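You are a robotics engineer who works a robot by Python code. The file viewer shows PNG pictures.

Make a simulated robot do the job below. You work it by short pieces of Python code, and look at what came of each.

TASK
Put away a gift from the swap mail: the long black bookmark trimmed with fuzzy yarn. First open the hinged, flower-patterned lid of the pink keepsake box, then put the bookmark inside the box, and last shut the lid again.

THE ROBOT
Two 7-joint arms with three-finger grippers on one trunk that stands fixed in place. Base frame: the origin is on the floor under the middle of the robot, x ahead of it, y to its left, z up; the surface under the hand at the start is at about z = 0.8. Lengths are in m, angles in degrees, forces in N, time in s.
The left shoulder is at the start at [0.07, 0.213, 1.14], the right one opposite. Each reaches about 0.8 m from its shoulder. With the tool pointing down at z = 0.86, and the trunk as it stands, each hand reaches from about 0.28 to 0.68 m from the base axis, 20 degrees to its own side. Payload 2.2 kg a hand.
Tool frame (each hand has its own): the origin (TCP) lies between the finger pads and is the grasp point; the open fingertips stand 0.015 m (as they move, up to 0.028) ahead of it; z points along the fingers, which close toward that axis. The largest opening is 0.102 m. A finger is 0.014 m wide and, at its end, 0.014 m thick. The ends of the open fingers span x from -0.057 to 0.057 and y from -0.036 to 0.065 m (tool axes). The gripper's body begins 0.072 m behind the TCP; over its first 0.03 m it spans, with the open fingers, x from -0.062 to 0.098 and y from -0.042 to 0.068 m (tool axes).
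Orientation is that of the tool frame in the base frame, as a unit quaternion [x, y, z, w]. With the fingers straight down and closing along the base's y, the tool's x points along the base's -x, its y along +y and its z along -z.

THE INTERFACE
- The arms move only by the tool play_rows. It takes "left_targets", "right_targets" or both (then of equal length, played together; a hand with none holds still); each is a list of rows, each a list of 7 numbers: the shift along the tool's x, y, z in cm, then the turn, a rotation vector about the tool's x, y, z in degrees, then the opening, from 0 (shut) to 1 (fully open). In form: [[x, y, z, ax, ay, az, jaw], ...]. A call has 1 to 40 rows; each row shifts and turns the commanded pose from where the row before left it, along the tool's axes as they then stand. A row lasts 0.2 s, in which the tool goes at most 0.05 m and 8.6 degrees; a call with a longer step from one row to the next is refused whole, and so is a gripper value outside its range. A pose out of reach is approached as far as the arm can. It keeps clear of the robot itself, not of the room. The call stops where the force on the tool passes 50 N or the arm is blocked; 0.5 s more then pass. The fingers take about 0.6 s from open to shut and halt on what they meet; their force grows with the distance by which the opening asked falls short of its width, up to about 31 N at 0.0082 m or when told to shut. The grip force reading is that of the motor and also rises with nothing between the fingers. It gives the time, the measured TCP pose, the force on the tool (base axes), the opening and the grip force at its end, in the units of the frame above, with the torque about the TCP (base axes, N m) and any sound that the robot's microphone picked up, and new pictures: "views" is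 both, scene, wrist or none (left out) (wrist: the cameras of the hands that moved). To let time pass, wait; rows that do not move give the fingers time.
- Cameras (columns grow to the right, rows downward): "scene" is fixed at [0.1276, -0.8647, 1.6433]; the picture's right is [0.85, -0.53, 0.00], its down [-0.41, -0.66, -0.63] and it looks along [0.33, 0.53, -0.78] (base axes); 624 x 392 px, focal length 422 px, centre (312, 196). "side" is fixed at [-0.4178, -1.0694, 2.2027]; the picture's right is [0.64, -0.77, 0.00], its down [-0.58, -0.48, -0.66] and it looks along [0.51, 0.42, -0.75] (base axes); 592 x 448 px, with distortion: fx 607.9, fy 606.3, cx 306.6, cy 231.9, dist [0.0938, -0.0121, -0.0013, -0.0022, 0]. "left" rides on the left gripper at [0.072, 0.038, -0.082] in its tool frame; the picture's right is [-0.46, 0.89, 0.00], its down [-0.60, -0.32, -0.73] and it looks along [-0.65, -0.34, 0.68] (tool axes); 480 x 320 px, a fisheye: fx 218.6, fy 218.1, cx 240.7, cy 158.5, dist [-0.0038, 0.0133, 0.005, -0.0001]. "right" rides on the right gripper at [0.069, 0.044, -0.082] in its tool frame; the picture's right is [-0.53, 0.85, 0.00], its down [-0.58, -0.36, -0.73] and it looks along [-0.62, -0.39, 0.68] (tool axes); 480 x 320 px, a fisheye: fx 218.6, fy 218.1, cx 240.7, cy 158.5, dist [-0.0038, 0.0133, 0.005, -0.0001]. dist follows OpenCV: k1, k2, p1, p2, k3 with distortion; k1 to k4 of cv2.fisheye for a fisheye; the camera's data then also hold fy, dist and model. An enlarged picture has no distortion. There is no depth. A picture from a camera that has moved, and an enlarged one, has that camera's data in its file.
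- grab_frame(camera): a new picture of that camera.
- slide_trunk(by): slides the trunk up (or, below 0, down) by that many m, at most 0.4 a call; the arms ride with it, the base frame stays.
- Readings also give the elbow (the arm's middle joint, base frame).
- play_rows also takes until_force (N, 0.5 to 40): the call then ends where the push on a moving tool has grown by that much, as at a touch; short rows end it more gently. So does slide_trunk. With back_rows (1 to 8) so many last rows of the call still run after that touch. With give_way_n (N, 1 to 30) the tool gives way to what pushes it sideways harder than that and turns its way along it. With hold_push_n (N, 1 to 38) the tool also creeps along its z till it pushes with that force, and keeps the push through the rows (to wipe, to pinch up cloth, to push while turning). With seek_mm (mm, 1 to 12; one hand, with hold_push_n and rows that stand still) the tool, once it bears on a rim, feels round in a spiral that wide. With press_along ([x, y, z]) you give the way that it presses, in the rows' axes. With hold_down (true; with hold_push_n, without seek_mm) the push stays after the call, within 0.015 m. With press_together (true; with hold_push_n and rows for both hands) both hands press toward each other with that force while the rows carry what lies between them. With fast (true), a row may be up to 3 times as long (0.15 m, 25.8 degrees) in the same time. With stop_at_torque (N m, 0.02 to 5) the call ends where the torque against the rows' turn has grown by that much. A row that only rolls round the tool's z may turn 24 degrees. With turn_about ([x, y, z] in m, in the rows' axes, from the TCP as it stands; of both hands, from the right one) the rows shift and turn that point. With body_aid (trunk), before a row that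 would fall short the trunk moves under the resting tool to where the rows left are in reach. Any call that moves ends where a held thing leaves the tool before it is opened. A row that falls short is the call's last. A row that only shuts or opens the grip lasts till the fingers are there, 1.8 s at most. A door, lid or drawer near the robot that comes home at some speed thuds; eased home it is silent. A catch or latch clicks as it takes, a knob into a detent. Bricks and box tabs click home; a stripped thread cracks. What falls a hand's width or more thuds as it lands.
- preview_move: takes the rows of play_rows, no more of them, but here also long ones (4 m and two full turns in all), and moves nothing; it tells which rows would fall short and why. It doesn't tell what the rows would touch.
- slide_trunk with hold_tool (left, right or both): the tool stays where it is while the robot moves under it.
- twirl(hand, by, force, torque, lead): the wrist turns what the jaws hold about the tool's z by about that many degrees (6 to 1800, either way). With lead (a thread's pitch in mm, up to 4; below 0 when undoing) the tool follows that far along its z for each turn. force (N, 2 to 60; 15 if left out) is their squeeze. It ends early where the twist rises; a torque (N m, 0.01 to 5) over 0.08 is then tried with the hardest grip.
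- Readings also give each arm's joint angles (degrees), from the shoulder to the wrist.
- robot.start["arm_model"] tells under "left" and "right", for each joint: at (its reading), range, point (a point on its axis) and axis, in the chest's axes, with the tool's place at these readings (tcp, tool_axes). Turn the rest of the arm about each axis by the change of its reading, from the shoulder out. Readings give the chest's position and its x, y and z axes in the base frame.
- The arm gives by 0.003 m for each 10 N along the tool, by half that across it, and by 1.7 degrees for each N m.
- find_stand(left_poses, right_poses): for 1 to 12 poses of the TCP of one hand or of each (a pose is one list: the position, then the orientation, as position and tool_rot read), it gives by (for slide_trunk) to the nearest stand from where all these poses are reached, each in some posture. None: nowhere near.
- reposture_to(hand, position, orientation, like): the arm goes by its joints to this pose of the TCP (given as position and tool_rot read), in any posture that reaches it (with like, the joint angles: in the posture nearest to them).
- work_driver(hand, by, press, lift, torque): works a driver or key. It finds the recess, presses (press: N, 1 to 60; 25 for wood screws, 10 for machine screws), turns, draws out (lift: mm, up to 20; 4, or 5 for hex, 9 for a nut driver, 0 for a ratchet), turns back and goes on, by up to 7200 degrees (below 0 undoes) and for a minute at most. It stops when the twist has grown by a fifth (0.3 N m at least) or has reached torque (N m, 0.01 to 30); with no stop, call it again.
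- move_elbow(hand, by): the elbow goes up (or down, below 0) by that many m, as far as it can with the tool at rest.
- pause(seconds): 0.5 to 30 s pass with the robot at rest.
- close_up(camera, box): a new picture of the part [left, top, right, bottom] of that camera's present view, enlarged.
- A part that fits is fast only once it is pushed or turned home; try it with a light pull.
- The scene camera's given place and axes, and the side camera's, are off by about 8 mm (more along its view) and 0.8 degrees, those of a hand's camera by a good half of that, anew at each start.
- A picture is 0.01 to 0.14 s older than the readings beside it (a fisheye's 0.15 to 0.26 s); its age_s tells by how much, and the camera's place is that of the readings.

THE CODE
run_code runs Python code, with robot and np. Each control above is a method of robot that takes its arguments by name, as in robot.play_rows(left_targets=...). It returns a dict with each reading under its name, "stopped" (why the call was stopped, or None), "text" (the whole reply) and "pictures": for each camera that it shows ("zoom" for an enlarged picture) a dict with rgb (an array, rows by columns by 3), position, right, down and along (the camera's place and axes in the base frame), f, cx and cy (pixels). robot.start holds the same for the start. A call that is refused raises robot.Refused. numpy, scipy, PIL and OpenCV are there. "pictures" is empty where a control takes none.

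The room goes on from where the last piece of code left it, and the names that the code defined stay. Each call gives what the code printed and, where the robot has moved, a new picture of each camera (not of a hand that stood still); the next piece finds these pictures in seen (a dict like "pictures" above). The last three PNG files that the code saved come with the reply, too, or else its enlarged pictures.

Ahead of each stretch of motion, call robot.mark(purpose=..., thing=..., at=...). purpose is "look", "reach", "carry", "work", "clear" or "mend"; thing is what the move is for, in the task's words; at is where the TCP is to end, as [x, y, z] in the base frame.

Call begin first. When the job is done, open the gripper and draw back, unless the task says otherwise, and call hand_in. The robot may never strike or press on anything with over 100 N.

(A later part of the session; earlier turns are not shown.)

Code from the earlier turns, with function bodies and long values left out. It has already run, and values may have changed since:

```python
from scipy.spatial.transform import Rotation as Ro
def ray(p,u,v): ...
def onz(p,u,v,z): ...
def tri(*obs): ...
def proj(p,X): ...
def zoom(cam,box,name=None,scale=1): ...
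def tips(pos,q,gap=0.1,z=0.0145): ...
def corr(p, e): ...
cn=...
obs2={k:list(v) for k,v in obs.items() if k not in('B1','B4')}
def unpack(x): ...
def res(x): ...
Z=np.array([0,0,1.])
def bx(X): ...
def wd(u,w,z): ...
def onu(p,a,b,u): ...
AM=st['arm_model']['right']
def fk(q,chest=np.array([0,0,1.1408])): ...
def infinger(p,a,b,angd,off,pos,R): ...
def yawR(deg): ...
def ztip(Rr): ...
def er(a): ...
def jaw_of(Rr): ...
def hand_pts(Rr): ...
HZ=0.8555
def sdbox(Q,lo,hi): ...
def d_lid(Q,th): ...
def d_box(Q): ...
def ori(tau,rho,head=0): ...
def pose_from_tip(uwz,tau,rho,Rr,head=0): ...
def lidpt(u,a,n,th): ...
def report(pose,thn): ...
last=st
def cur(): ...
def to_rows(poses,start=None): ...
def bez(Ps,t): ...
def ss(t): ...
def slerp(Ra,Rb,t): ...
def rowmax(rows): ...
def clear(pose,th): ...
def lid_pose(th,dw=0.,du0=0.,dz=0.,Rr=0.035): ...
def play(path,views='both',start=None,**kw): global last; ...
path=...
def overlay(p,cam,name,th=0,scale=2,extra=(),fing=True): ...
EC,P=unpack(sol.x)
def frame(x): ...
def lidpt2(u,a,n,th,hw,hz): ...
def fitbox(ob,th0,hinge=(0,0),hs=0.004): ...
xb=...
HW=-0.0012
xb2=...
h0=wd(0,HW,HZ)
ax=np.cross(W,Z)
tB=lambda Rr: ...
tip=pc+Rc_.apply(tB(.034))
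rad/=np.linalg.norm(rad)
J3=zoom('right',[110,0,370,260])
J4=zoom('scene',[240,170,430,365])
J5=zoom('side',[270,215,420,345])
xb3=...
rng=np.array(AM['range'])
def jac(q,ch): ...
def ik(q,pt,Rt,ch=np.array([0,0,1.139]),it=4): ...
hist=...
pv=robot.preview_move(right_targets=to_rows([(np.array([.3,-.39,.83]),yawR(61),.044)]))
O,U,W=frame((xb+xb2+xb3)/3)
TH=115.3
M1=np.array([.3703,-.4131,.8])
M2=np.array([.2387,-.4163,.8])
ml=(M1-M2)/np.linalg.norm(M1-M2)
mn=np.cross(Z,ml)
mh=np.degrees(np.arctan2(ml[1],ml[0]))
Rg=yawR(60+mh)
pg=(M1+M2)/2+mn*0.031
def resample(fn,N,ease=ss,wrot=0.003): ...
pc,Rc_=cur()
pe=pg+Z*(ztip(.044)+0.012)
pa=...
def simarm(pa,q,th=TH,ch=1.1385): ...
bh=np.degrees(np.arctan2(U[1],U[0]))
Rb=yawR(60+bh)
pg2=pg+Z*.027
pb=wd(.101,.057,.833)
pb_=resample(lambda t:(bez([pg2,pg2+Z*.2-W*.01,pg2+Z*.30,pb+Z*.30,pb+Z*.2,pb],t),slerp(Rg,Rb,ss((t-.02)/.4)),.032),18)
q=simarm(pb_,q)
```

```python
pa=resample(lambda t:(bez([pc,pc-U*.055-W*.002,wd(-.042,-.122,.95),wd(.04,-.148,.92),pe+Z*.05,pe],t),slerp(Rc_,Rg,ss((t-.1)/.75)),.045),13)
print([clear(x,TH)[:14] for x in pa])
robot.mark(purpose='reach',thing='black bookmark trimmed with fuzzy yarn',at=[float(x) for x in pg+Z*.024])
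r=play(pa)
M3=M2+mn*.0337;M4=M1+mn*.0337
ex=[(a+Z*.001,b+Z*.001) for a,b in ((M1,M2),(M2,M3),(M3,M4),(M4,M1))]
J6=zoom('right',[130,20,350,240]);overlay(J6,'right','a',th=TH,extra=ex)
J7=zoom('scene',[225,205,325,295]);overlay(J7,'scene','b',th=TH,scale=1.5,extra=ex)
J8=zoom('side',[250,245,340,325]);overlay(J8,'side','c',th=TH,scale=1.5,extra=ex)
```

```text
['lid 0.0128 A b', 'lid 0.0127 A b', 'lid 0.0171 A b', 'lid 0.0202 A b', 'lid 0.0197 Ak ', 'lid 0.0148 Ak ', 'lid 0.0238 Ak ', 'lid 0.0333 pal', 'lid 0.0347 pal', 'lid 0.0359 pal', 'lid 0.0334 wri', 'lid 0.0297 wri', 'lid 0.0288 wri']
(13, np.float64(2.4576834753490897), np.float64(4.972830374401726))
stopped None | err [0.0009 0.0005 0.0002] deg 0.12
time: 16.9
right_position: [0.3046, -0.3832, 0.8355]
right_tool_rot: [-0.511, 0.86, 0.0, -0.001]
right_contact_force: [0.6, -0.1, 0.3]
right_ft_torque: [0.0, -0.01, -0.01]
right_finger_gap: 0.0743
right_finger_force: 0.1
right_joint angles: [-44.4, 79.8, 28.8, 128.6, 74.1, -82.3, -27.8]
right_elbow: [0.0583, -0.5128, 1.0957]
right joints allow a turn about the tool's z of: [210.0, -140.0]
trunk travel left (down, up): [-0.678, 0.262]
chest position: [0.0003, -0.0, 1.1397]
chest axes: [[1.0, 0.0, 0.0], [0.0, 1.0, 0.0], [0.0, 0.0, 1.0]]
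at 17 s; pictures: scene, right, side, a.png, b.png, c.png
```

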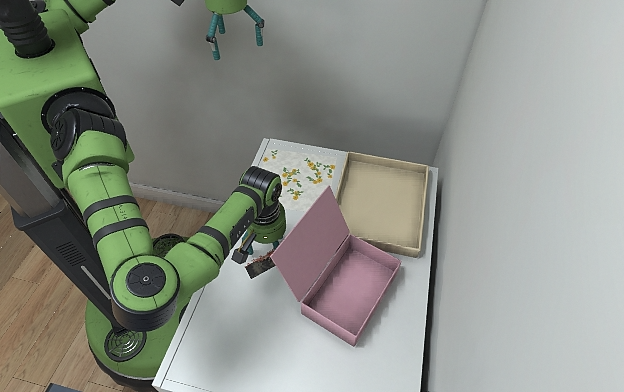

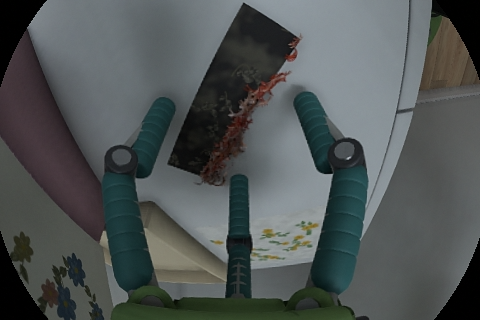

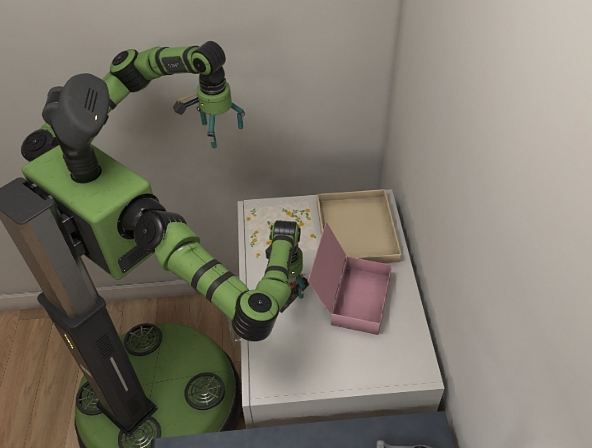

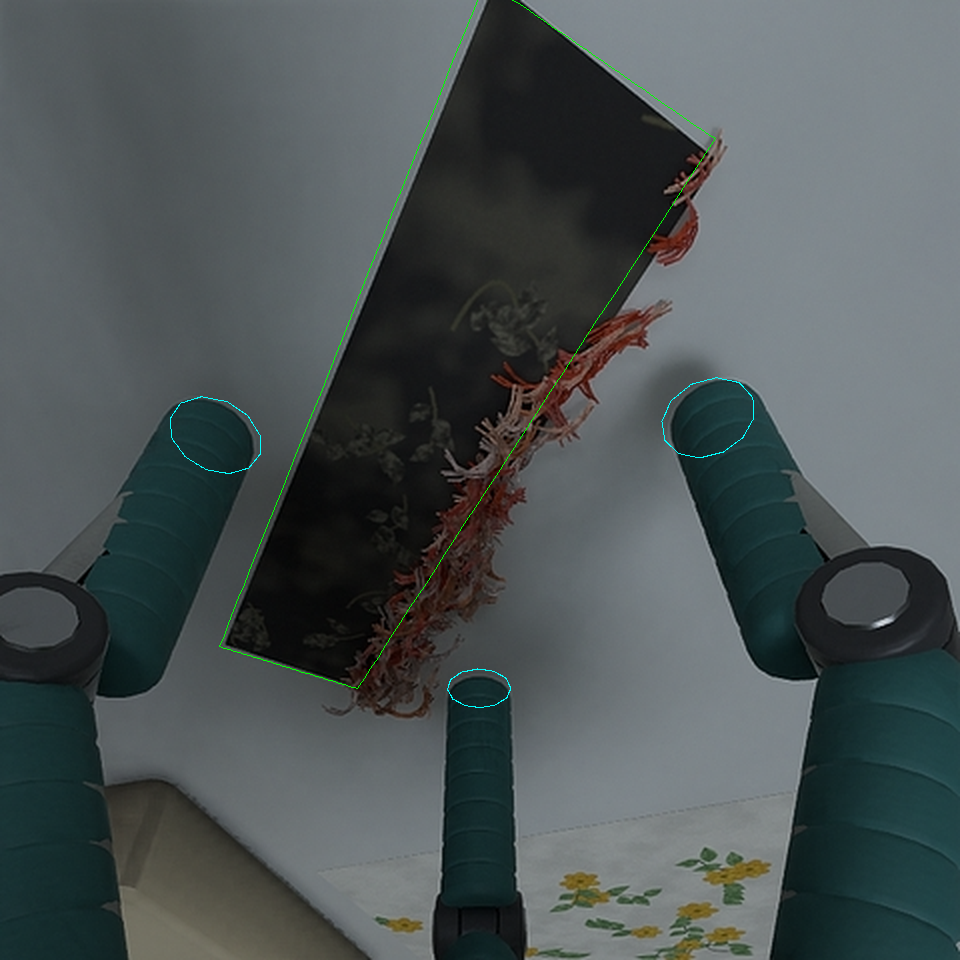

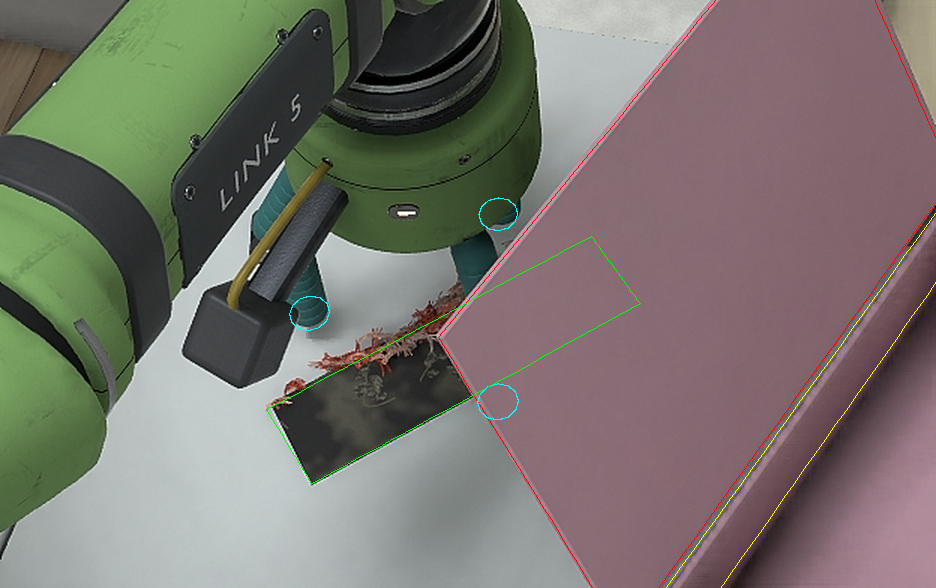

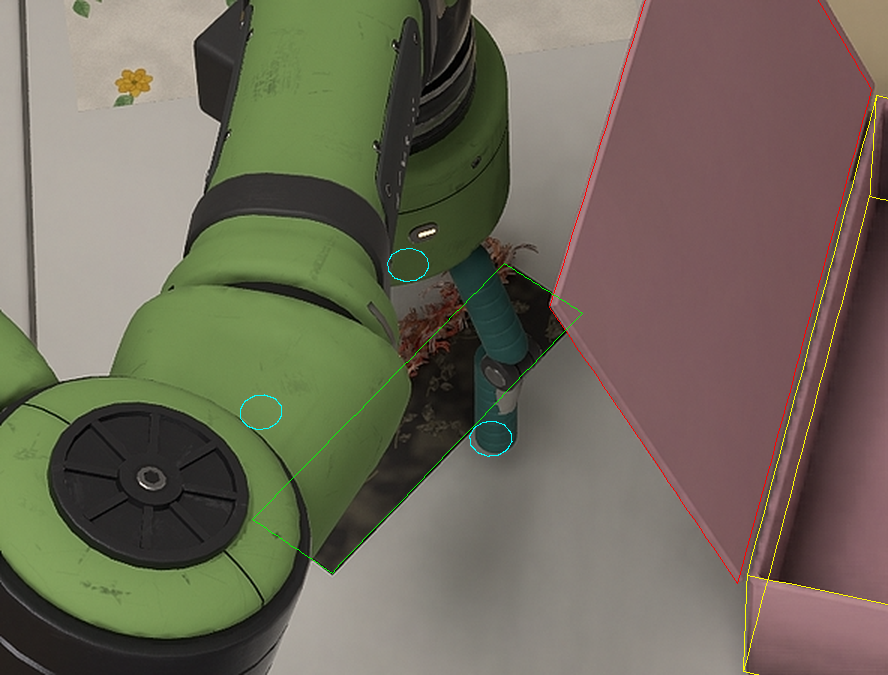

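```python
pc,Rc_=cur()
pa=[(np.r_[pc[:2],z],Rg,.045) for z in (.832,.828,.826,.825,.824,.823,.822,.821,.820,.819)]
r=play(pa,until_force=3)
J6=zoom('right',[130,20,350,240]);overlay(J6,'right','a',th=TH,extra=ex)
J8=zoom('side',[280,275,325,315],'b',1.5)
```

```text
(10, np.float64(0.40000000000000036), np.float64(0.12251226739592562))
stopped stopped in row 10 (right hand): the force on the tool changed by as much as was asked; the commanded pose now lies on the row's line, as far along as the tool got | err [-0.0007 -0.0019  0.004 ] deg 0.12
time: 19.4
right_position: [0.3039, -0.3851, 0.823]
right_tool_rot: [-0.511, 0.86, 0.001, 0.0]
right_contact_force: [-0.1, 0.1, -0.7]
right_ft_torque: [-0.03, 0.0, 0.03]
right_finger_gap: 0.0743
right_finger_force: 0.1
right_joint angles: [-44.8, 80.6, 26.2, 127.8, 72.8, -79.4, -27.5]
right_elbow: [0.0628, -0.5128, 1.0953]
right joints allow a turn about the tool's z of: [210.0, -140.0]
trunk travel left (down, up): [-0.678, 0.262]
chest position: [0.0002, -0.0, 1.1397]
chest axes: [[1.0, 0.0, 0.0001], [0.0, 1.0, 0.0], [-0.0001, 0.0, 1.0]]
stopped in row 10 (right hand): the force on the tool changed by as much as was asked; the commanded pose now lies on the row's line, as far along as the tool got
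at 19 s; pictures: scene, right, side, a.png, b.png
```

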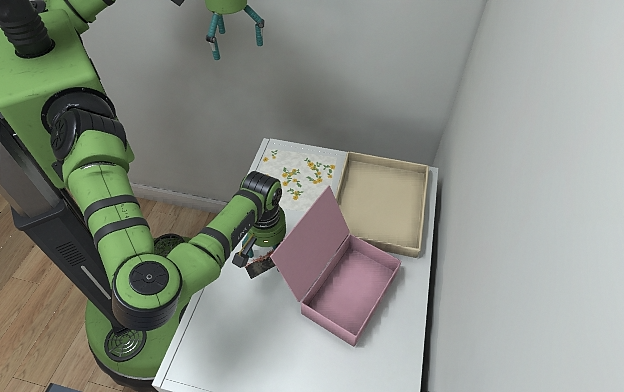

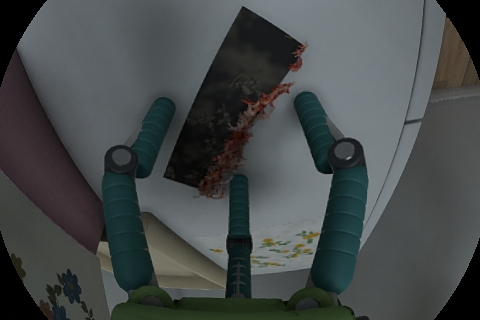

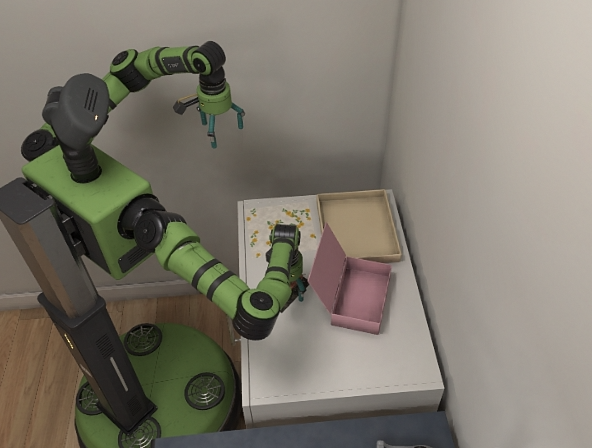

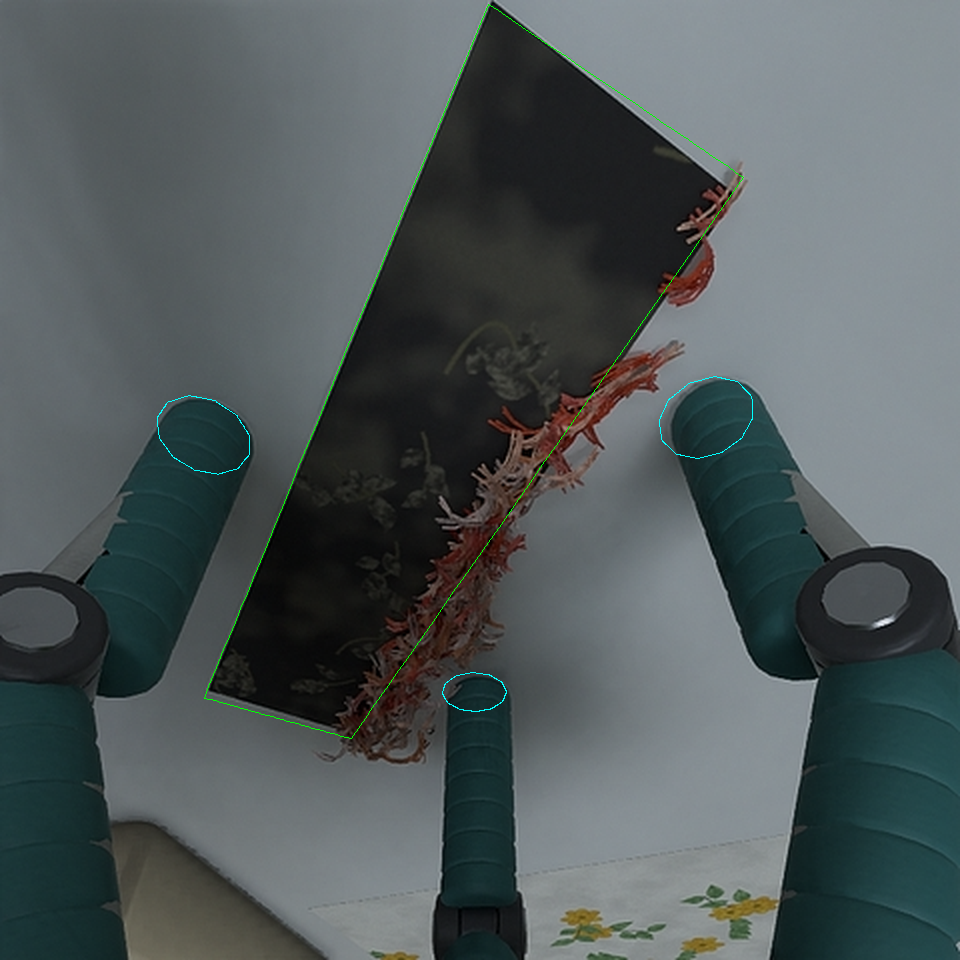

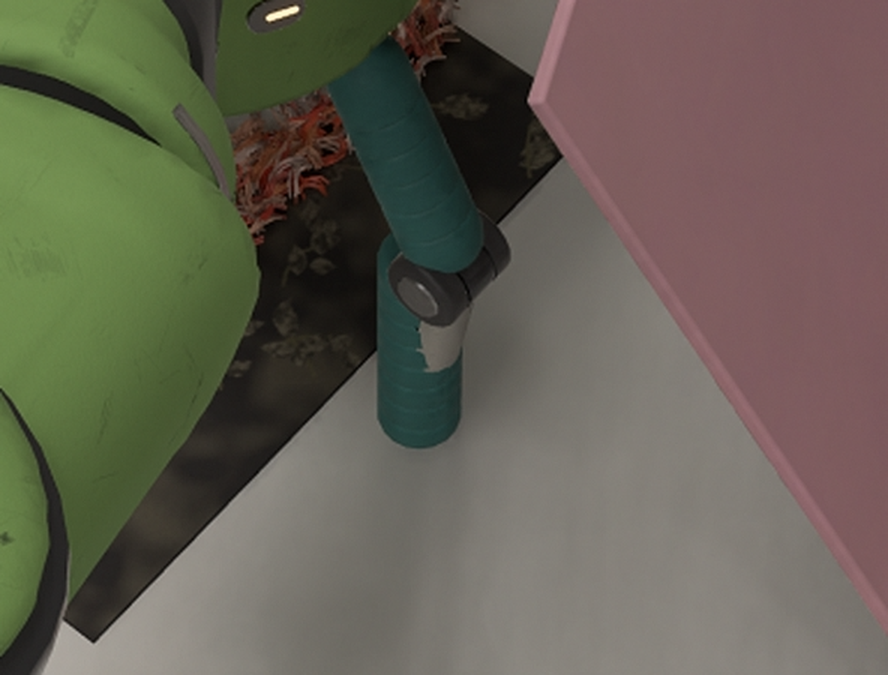

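```python
pc,Rc_=cur()
pa=[]
for g,s in ((.070,.15),(.065,.35),(.060,.55),(.055,.8),(.050,1),(.046,1),(.043,1),(.043,1),(.043,1)):
    Rr=g/2+.007
    dz=ztip(max(Rr,.032))-ztip(.044)-0.001
    pa.append((pc+Z*dz-mn*.002*s,Rc_,Rr+.0009))
r=play(pa)
J6=zoom('right',[130,20,350,240],'a',2)
J8=zoom('side',[280,275,325,315],'b',1.5)
J7=zoom('scene',[235,235,290,285],'c',1.5)
```

```text
(9, np.float64(0.09806069015105359), np.float64(0.0))
stopped None | err [-0.001   0.0015  0.0004] deg 0.56
time: 22.4
right_position: [0.3029, -0.3856, 0.8261]
right_tool_rot: [-0.507, 0.862, -0.001, 0.0]
right_contact_force: [0.1, 1.8, 3.5]
right_mean force: [0.08, 1.56, 2.37]
right_ft_torque: [0.04, 0.04, -0.04]
right_finger_gap: 0.055
right_finger_force: 29.5
right_joint angles: [-44.6, 79.6, 27.2, 127.7, 73.1, -80.6, -27.9]
right_elbow: [0.0573, -0.513, 1.095]
right joints allow a turn about the tool's z of: [210.0, -140.0]
trunk travel left (down, up): [-0.678, 0.262]
chest position: [0.0002, 0.0005, 1.1398]
chest axes: [[1.0, 0.0, 0.0001], [0.0, 1.0, -0.0005], [-0.0001, 0.0005, 1.0]]
at 22 s; pictures: scene, right, side, a.png, b.png, c.png
```

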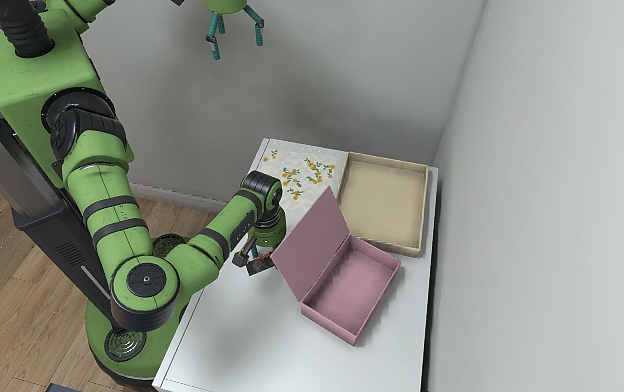

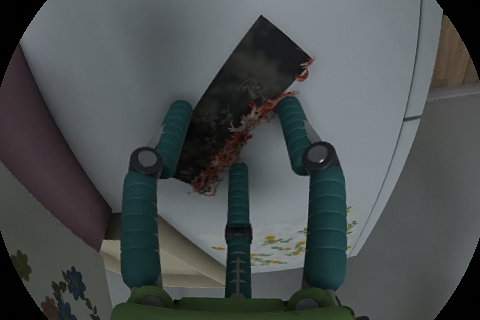

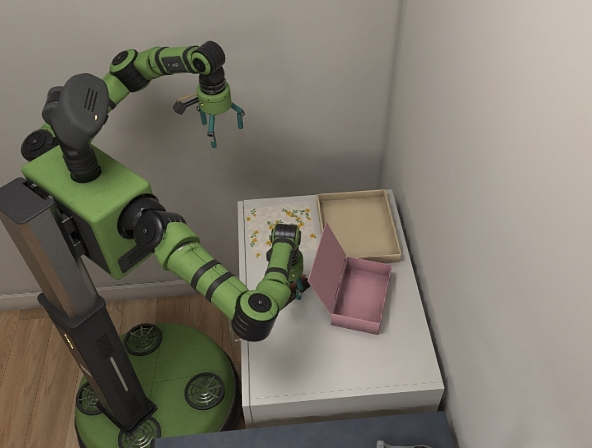

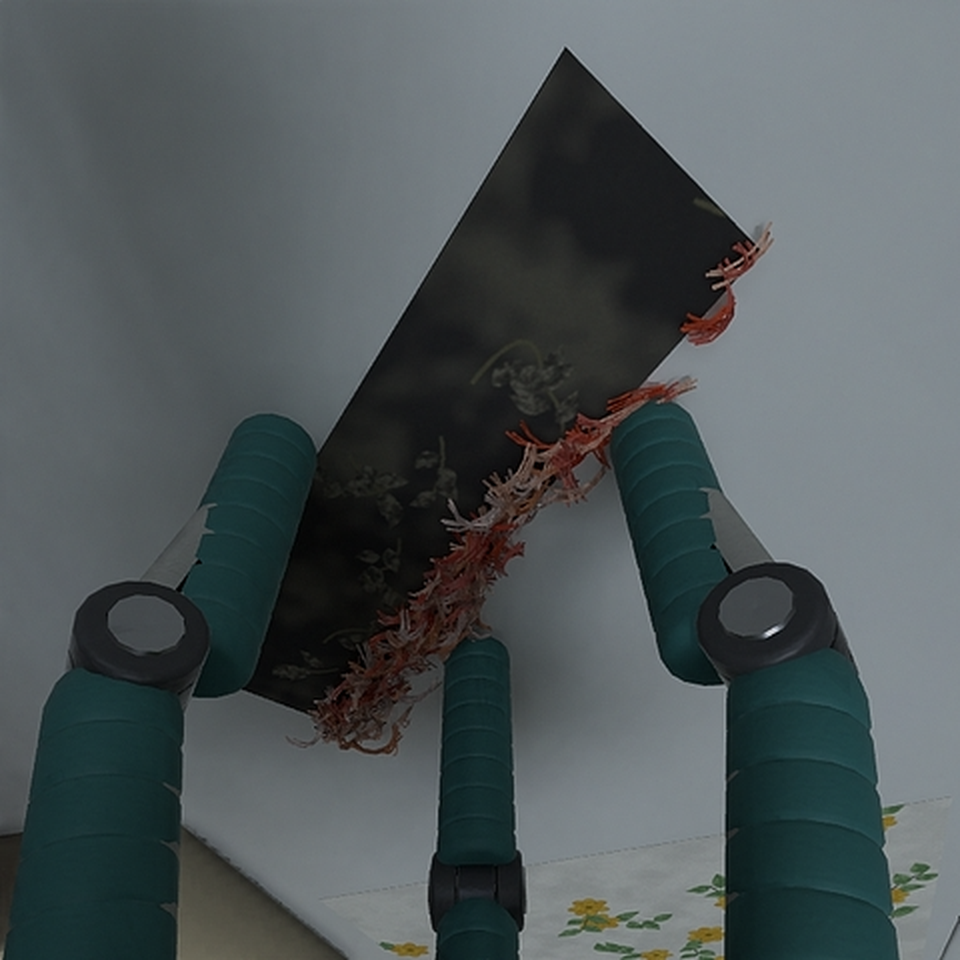

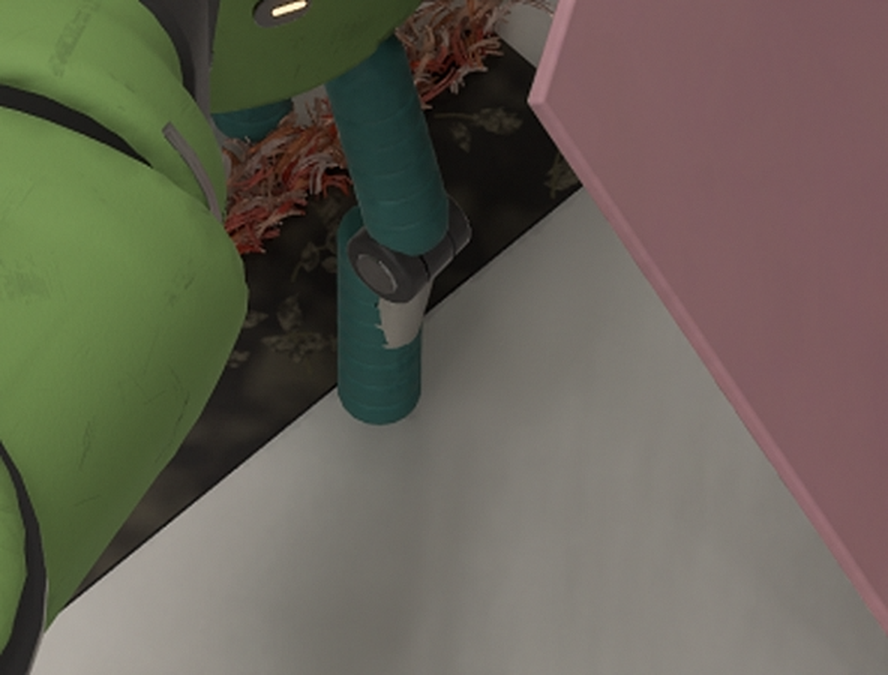

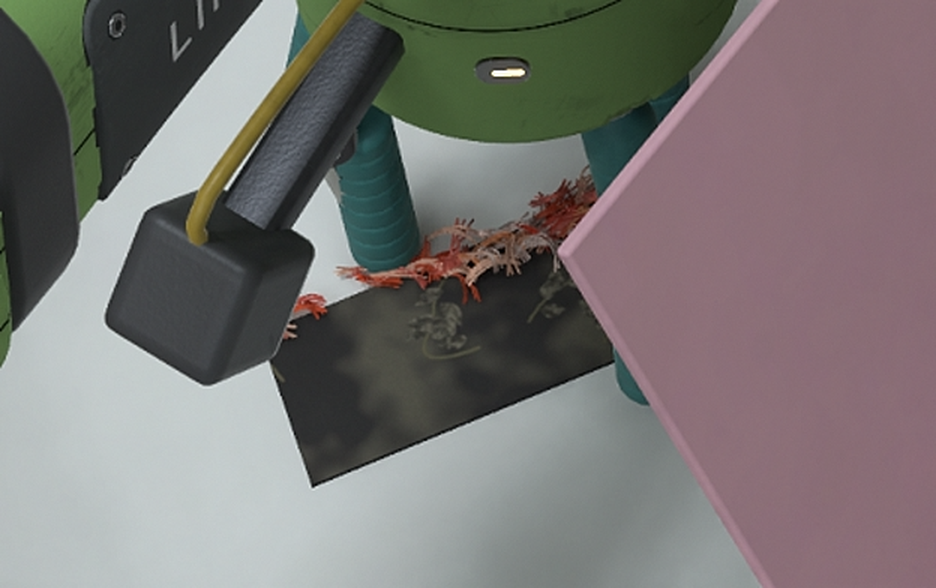

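```python
g=corr(J6,EC['right']);m2=onz(g,566/2,47/2,.801);mE=onz(g,317/2,457/2,.801);m3=onz(g,753/2,241/2,.801)
g=corr(J7,EC['scene']);m2s=onz(g,313/1.5,487/1.5,.8);mEs=onz(g,612/1.5,364/1.5,.8)
for a,b in ((m2,mE),(m2s,mEs)): print(a,np.degrees(np.arctan2(*(b-a)[1::-1])))
l=(mEs-m2s)/np.linalg.norm(mEs-m2s);n_=np.cross(Z,l);h_=np.degrees(np.arctan2(l[1],l[0]))
pc,Rc_=cur();m0=(m2+m2s)/2
BM=Rc_.inv().apply(np.array([m0+l*a+n_*b for a in np.linspace(0,.133,12) for b in (0,.0337,.048)])-pc)
cT=Rc_.inv().apply(m0+l*.066+n_*.021-pc)
Rb=Ro.from_euler('z',bh-h_-2,degrees=True)*Rc_
pb=wd(.101,.064,0)-Rb.apply(cT);pb[2]=.845
print(bx(pb),Rb.as_euler('zyx',degrees=True))
RG=.043/2+.0079
fn=lambda t:(bez([pc,pc+Z*.18-W*.01,pc+Z*.28,pb+Z*.27,pb+Z*.17,pb],t),slerp(Rc_,Rb,ss((t-.005)/.28)),RG)
for t in np.linspace(0,1,21):
    ps=fn(t);Q=bx(ps[0]+ps[1].apply(BM));print(round(t,2),bx(ps[0]),clear((ps[0],ps[1],.0345),TH),'bm lid %.3f box %.3f'%(d_lid(Q,TH).min(),d_box(Q).min()))
robot.mark(purpose='carry',thing='black bookmark into the pink keepsake box',at=[float(pb[0]),float(pb[1]),0.831])
r=play(resample(lambda t:fn(t*.05),5))
J6=zoom('right',[130,20,350,240],'a',2)
J8=zoom('side',[255,255,330,320],'b',1.5)
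```

```text
[ 0.2378 -0.4095  0.801 ] -5.539442018969169
[ 0.2383 -0.4079  0.8   ] -5.732900840510729
[0.0975 0.0554 0.845 ] [ 89.8868   0.0989 179.9421]
0.0 [ 0.0779 -0.1374  0.8261] lid 0.0265 wrist box 0.0883 Ak table -0.0044 C bm lid 0.091 box 0.075
0.05 [ 0.0779 -0.1392  0.8691] lid 0.0355 palm box 0.0960 Ak table 0.0386 C bm lid 0.074 box 0.079
0.1 [ 0.078 -0.139  0.908] lid 0.0342 palm box 0.1028 A table 0.0775 C bm lid 0.062 box 0.088
0.15 [ 0.0784 -0.1362  0.9427] lid 0.0251 Ak box 0.1134 A table 0.1122 C bm lid 0.051 box 0.108
0.2 [ 0.079  -0.1303  0.9732] lid 0.0206 Ak box 0.1274 A table 0.1427 C bm lid 0.040 box 0.129
0.25 [ 0.0799 -0.1214  0.9993] lid 0.0184 A box 0.1415 A table 0.1688 C bm lid 0.027 box 0.147
0.3 [ 0.0811 -0.1095  1.021 ] lid 0.0155 A box 0.1537 A table 0.1905 C bm lid 0.022 box 0.160
0.35 [ 0.0825 -0.0952  1.0382] lid 0.0270 A box 0.1635 A table 0.2077 C bm lid 0.032 box 0.169
0.4 [ 0.0841 -0.0788  1.0508] lid 0.0419 A box 0.1705 A table 0.2203 C bm lid 0.045 box 0.176
0.45 [ 0.0858 -0.061   1.0588] lid 0.0499 C box 0.1748 A table 0.2283 C bm lid 0.052 box 0.180
0.5 [ 0.0877 -0.0425  1.0621] lid 0.0508 C box 0.1764 A table 0.2316 C bm lid 0.056 box 0.181
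0.55 [ 0.0895 -0.0242  1.0608] lid 0.0516 B box 0.1750 A table 0.2302 C bm lid 0.056 box 0.180
0.6 [ 0.0913 -0.0066  1.0547] lid 0.0533 B box 0.1700 C table 0.2242 C bm lid 0.058 box 0.174
0.65 [0.0929 0.0096 1.044 ] lid 0.0563 B box 0.1581 C table 0.2135 C bm lid 0.061 box 0.163
0.7 [0.0943 0.0237 1.0286] lid 0.0607 B box 0.1427 B table 0.1981 C bm lid 0.066 box 0.148
0.75 [0.0955 0.0353 1.0087] lid 0.0627 B box 0.1234 B table 0.1782 C bm lid 0.068 box 0.128
0.8 [0.0964 0.0442 0.9843] lid 0.0603 B box 0.1006 B table 0.1538 C bm lid 0.065 box 0.105
0.85 [0.097  0.0503 0.9556] lid 0.0535 B box 0.0745 B table 0.1251 C bm lid 0.059 box 0.079
0.9 [0.0973 0.0537 0.9226] lid 0.0426 B box 0.0467 B table 0.0921 C bm lid 0.048 box 0.050
0.95 [0.0975 0.0552 0.8857] lid 0.0292 B box 0.0263 B table 0.0552 C bm lid 0.035 box 0.028
1.0 [0.0975 0.0554 0.845 ] lid 0.0231 Bk box 0.0202 Ak table 0.0145 C bm lid 0.050 box 0.027
(5, np.float64(1.2785372899385123), np.float64(0.8248811048643145))
stopped stopped in row 3 (right hand): the held thing left the tool; the commanded pose is now the measured one | err [ 0.0014 -0.0018 -0.0217] deg 1.53
time: 23.3
right_position: [0.3035, -0.3858, 0.8474]
right_tool_rot: [-0.511, 0.86, 0.001, 0.001]
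right_contact_force: [0.0, -0.7, -0.3]
right_ft_torque: [0.02, 0.01, 0.01]
right_finger_gap: 0.0543
right_finger_force: 29.5
right_joint angles: [-43.4, 78.1, 31.0, 129.2, 75.1, -85.5, -28.8]
right_elbow: [0.0546, -0.5127, 1.0889]
right joints allow a turn about the tool's z of: [210.0, -140.0]
trunk travel left (down, up): [-0.678, 0.262]
chest position: [0.0002, 0.0001, 1.1397]
chest axes: [[1.0, 0.0, 0.0001], [0.0, 1.0, -0.0001], [-0.0001, 0.0001, 1.0]]
stopped in row 3 (right hand): the held thing left the tool; the commanded pose is now the measured one
at 24 s; pictures: scene, right, side, a.png, b.png
```

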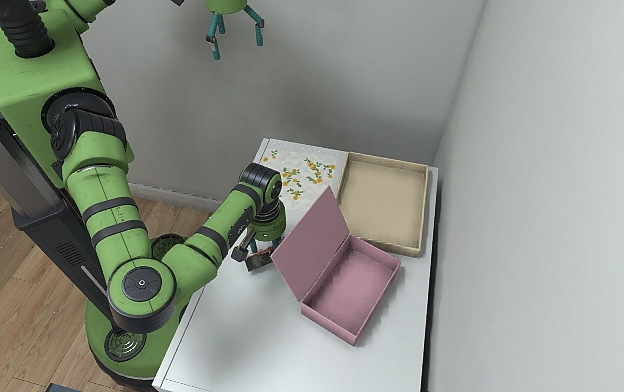

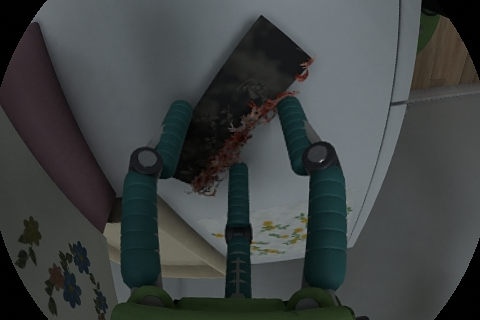

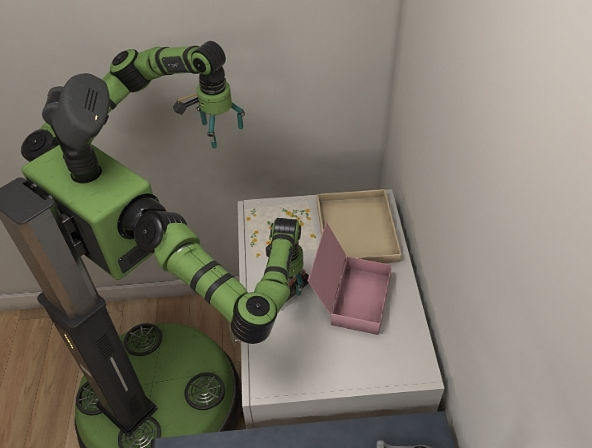

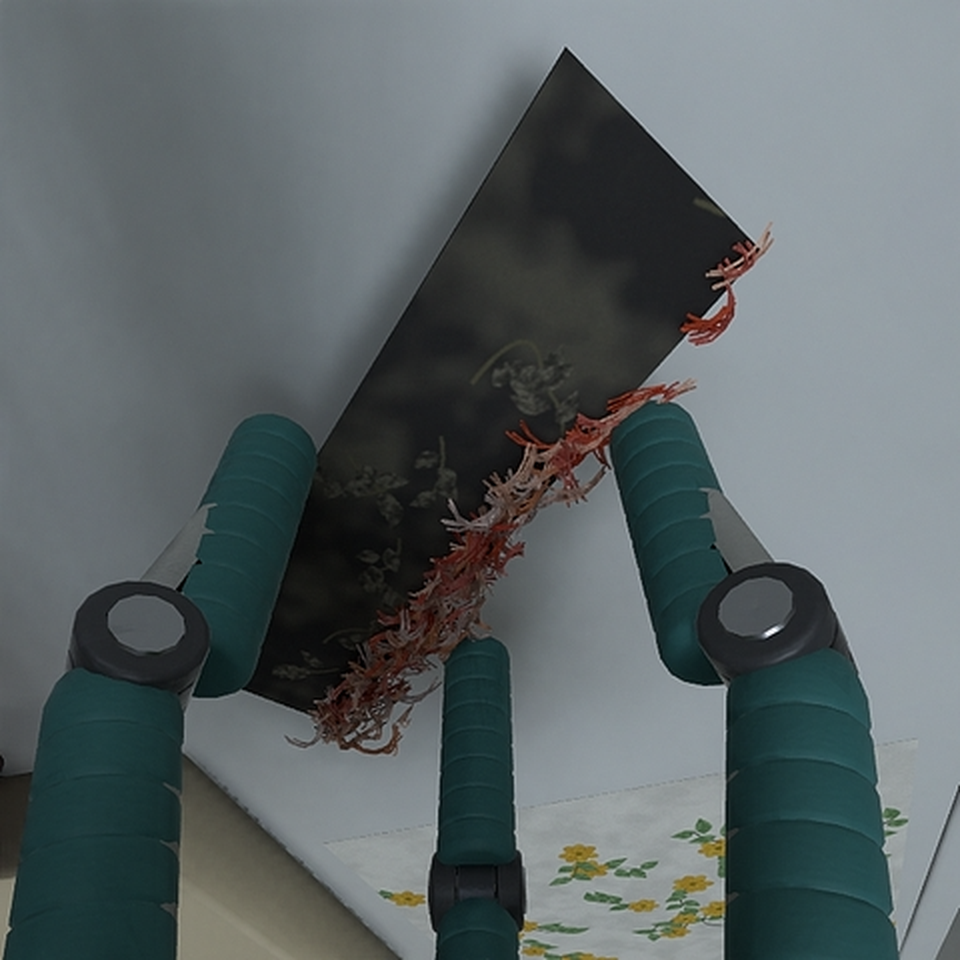

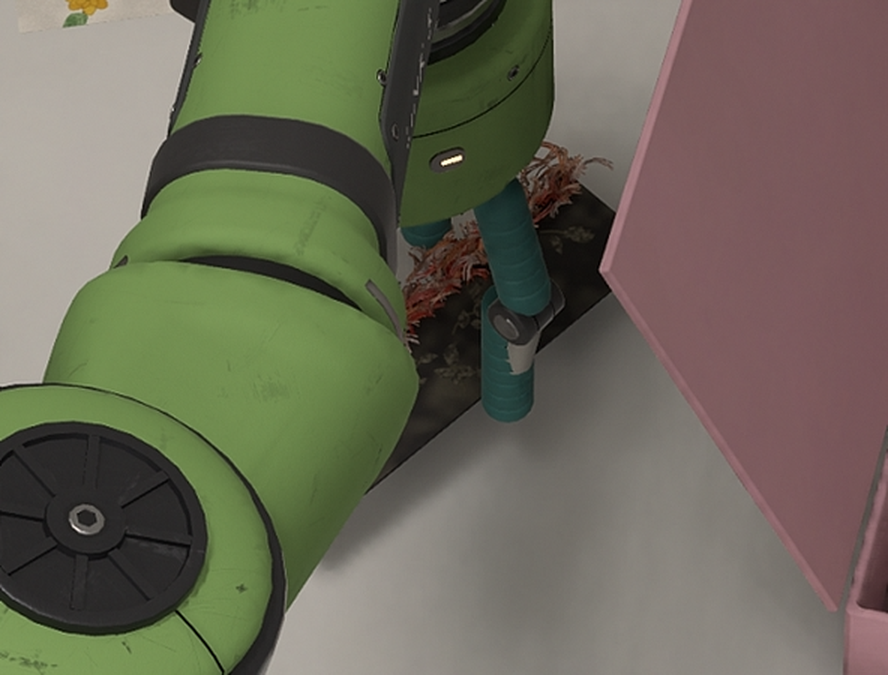

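```python
pc,Rc_=cur()
fn=lambda t:(bez([pc,pc+Z*.17-W*.01,pc+Z*.27-W*.01,pb+Z*.27,pb+Z*.17,pb],t),slerp(Rc_,Rb,ss(t/.4)),RG)
pa=resample(fn,20)
for ps in pa[4:12]:
    Q=bx(ps[0]+ps[1].apply(BM));print(bx(ps[0]),clear((ps[0],ps[1],.0345),TH),'bm lid %.3f'%(d_lid(Q,TH).min()))
pv=robot.preview_move(right_targets=to_rows(pa))['text'];print(pv)
if 'every row' in pv:
    r=play(pa)
    J6=zoom('right',[90,0,390,300]);overlay(J6,'right','a',th=TH)
    J4=zoom('scene',[270,210,420,360]);overlay(J4,'scene','b',th=TH,scale=1.5)
```

```text
[ 0.0785 -0.139   0.9329] lid 0.0334 Ak box 0.1122 A table 0.1024 A bm lid 0.050
[ 0.0789 -0.1365  0.9634] lid 0.0239 Ak box 0.1261 A table 0.1329 A bm lid 0.038
[ 0.0797 -0.1298  0.9948] lid 0.0272 A box 0.1432 A table 0.1643 C bm lid 0.024
[ 0.081  -0.1165  1.0256] lid 0.0234 A box 0.1610 A table 0.1951 C bm lid 0.026
[ 0.0835 -0.0918  1.0532] lid 0.0420 A box 0.1764 A table 0.2226 C bm lid 0.047
[ 0.0872 -0.0533  1.0678] lid 0.0571 C box 0.1828 A table 0.2372 C bm lid 0.061
[ 0.091  -0.0128  1.0604] lid 0.0553 B box 0.1755 A table 0.2299 C bm lid 0.060
[0.094  0.0189 1.0351] lid 0.0592 B box 0.1491 C table 0.2046 C bm lid 0.064
every row is in reach
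(20, np.float64(4.1395176429941944), np.float64(6.8086807590964336))
stopped None | err [ 0.0003 -0.0004 -0.0031] deg 0.06
time: 30.7
right_position: [0.4038, -0.5516, 0.8419]
right_tool_rot: [0.708, -0.706, 0.001, 0.0]
right_contact_force: [0.0, -0.2, 0.9]
right_ft_torque: [0.0, -0.01, 0.01]
right_finger_gap: 0.0543
right_finger_force: 29.6
right_joint angles: [-52.9, 103.8, 25.6, 79.8, 104.3, -64.3, -94.6]
right_elbow: [0.1532, -0.5057, 1.1677]
right joints allow a turn about the tool's z of: [290.0, -80.0]
trunk travel left (down, up): [-0.678, 0.262]
chest position: [-0.0003, -0.0002, 1.1413]
chest axes: [[1.0, 0.0, 0.0], [0.0, 1.0, -0.0001], [0.0, 0.0001, 1.0]]
at 31 s; pictures: scene, right, side, a.png, b.png
```

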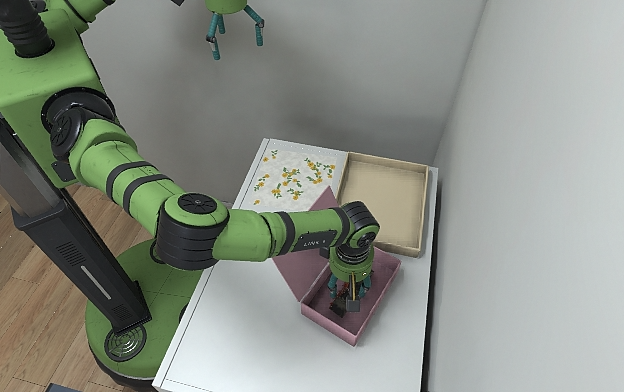

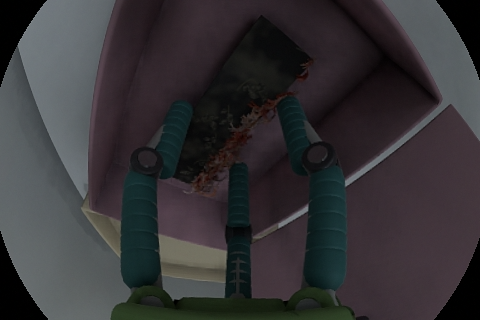

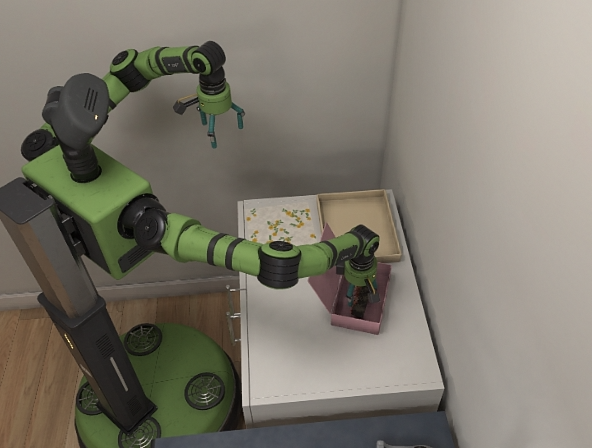

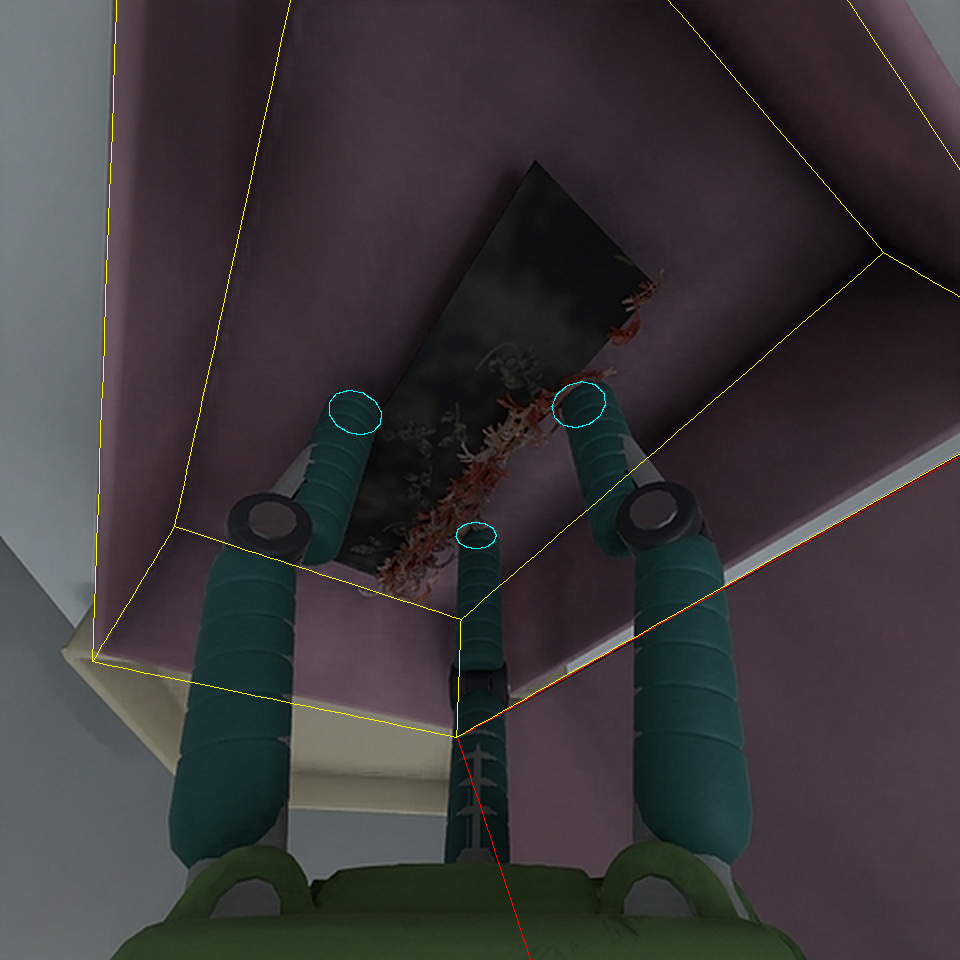

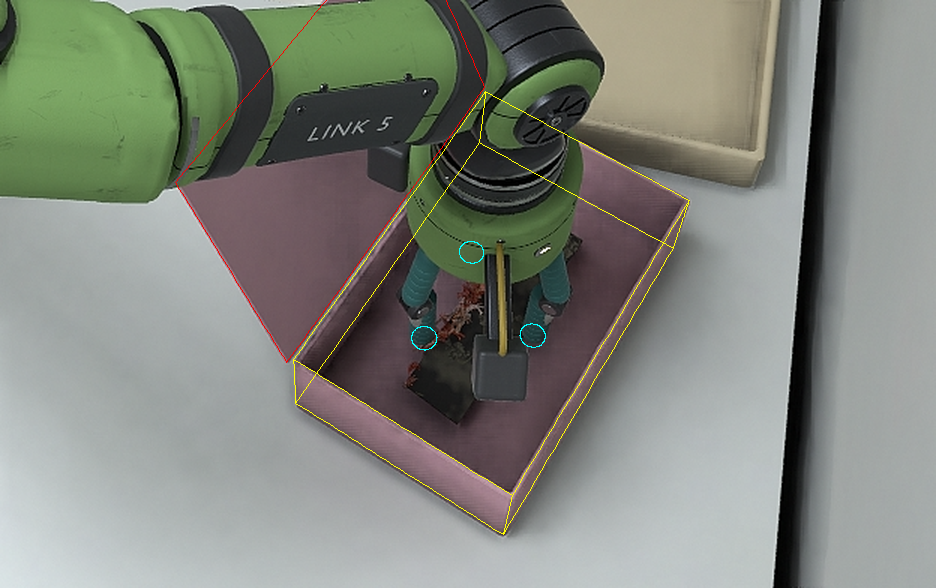

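```python
pc,Rc_=cur()
pa=[(np.r_[pc[:2],z],Rc_,RG) for z in (.838,.834,.832,.831,.830,.829,.828,.827,.8265)]
r=play(pa,until_force=2.5)
```

```text
(9, np.float64(0.40000000000000036), np.float64(0.0))
stopped stopped in row 9 (right hand): the force on the tool changed by as much as was asked; the commanded pose now lies on the row's line, as far along as the tool got | err [-0.0006  0.0015  0.0041] deg 0.00
time: 36.0
right_position: [0.4032, -0.5501, 0.8306]
right_tool_rot: [0.708, -0.706, 0.001, 0.0]
right_contact_force: [0.1, -0.2, 0.4]
right_ft_torque: [-0.01, 0.01, 0.02]
right_finger_gap: 0.0543
right_finger_force: 29.5
right_joint angles: [-54.5, 105.9, 22.8, 78.9, 107.3, -60.4, -95.5]
right_elbow: [0.1616, -0.5002, 1.1755]
right joints allow a turn about the tool's z of: [290.0, -70.0]
trunk travel left (down, up): [-0.678, 0.262]
chest position: [-0.0003, -0.0003, 1.1414]
chest axes: [[1.0, 0.0, 0.0], [0.0, 1.0, 0.0], [0.0, 0.0, 1.0]]
stopped in row 9 (right hand): the force on the tool changed by as much as was asked; the commanded pose now lies on the row's line, as far along as the tool got
at 36 s; pictures: scene, right, side
```

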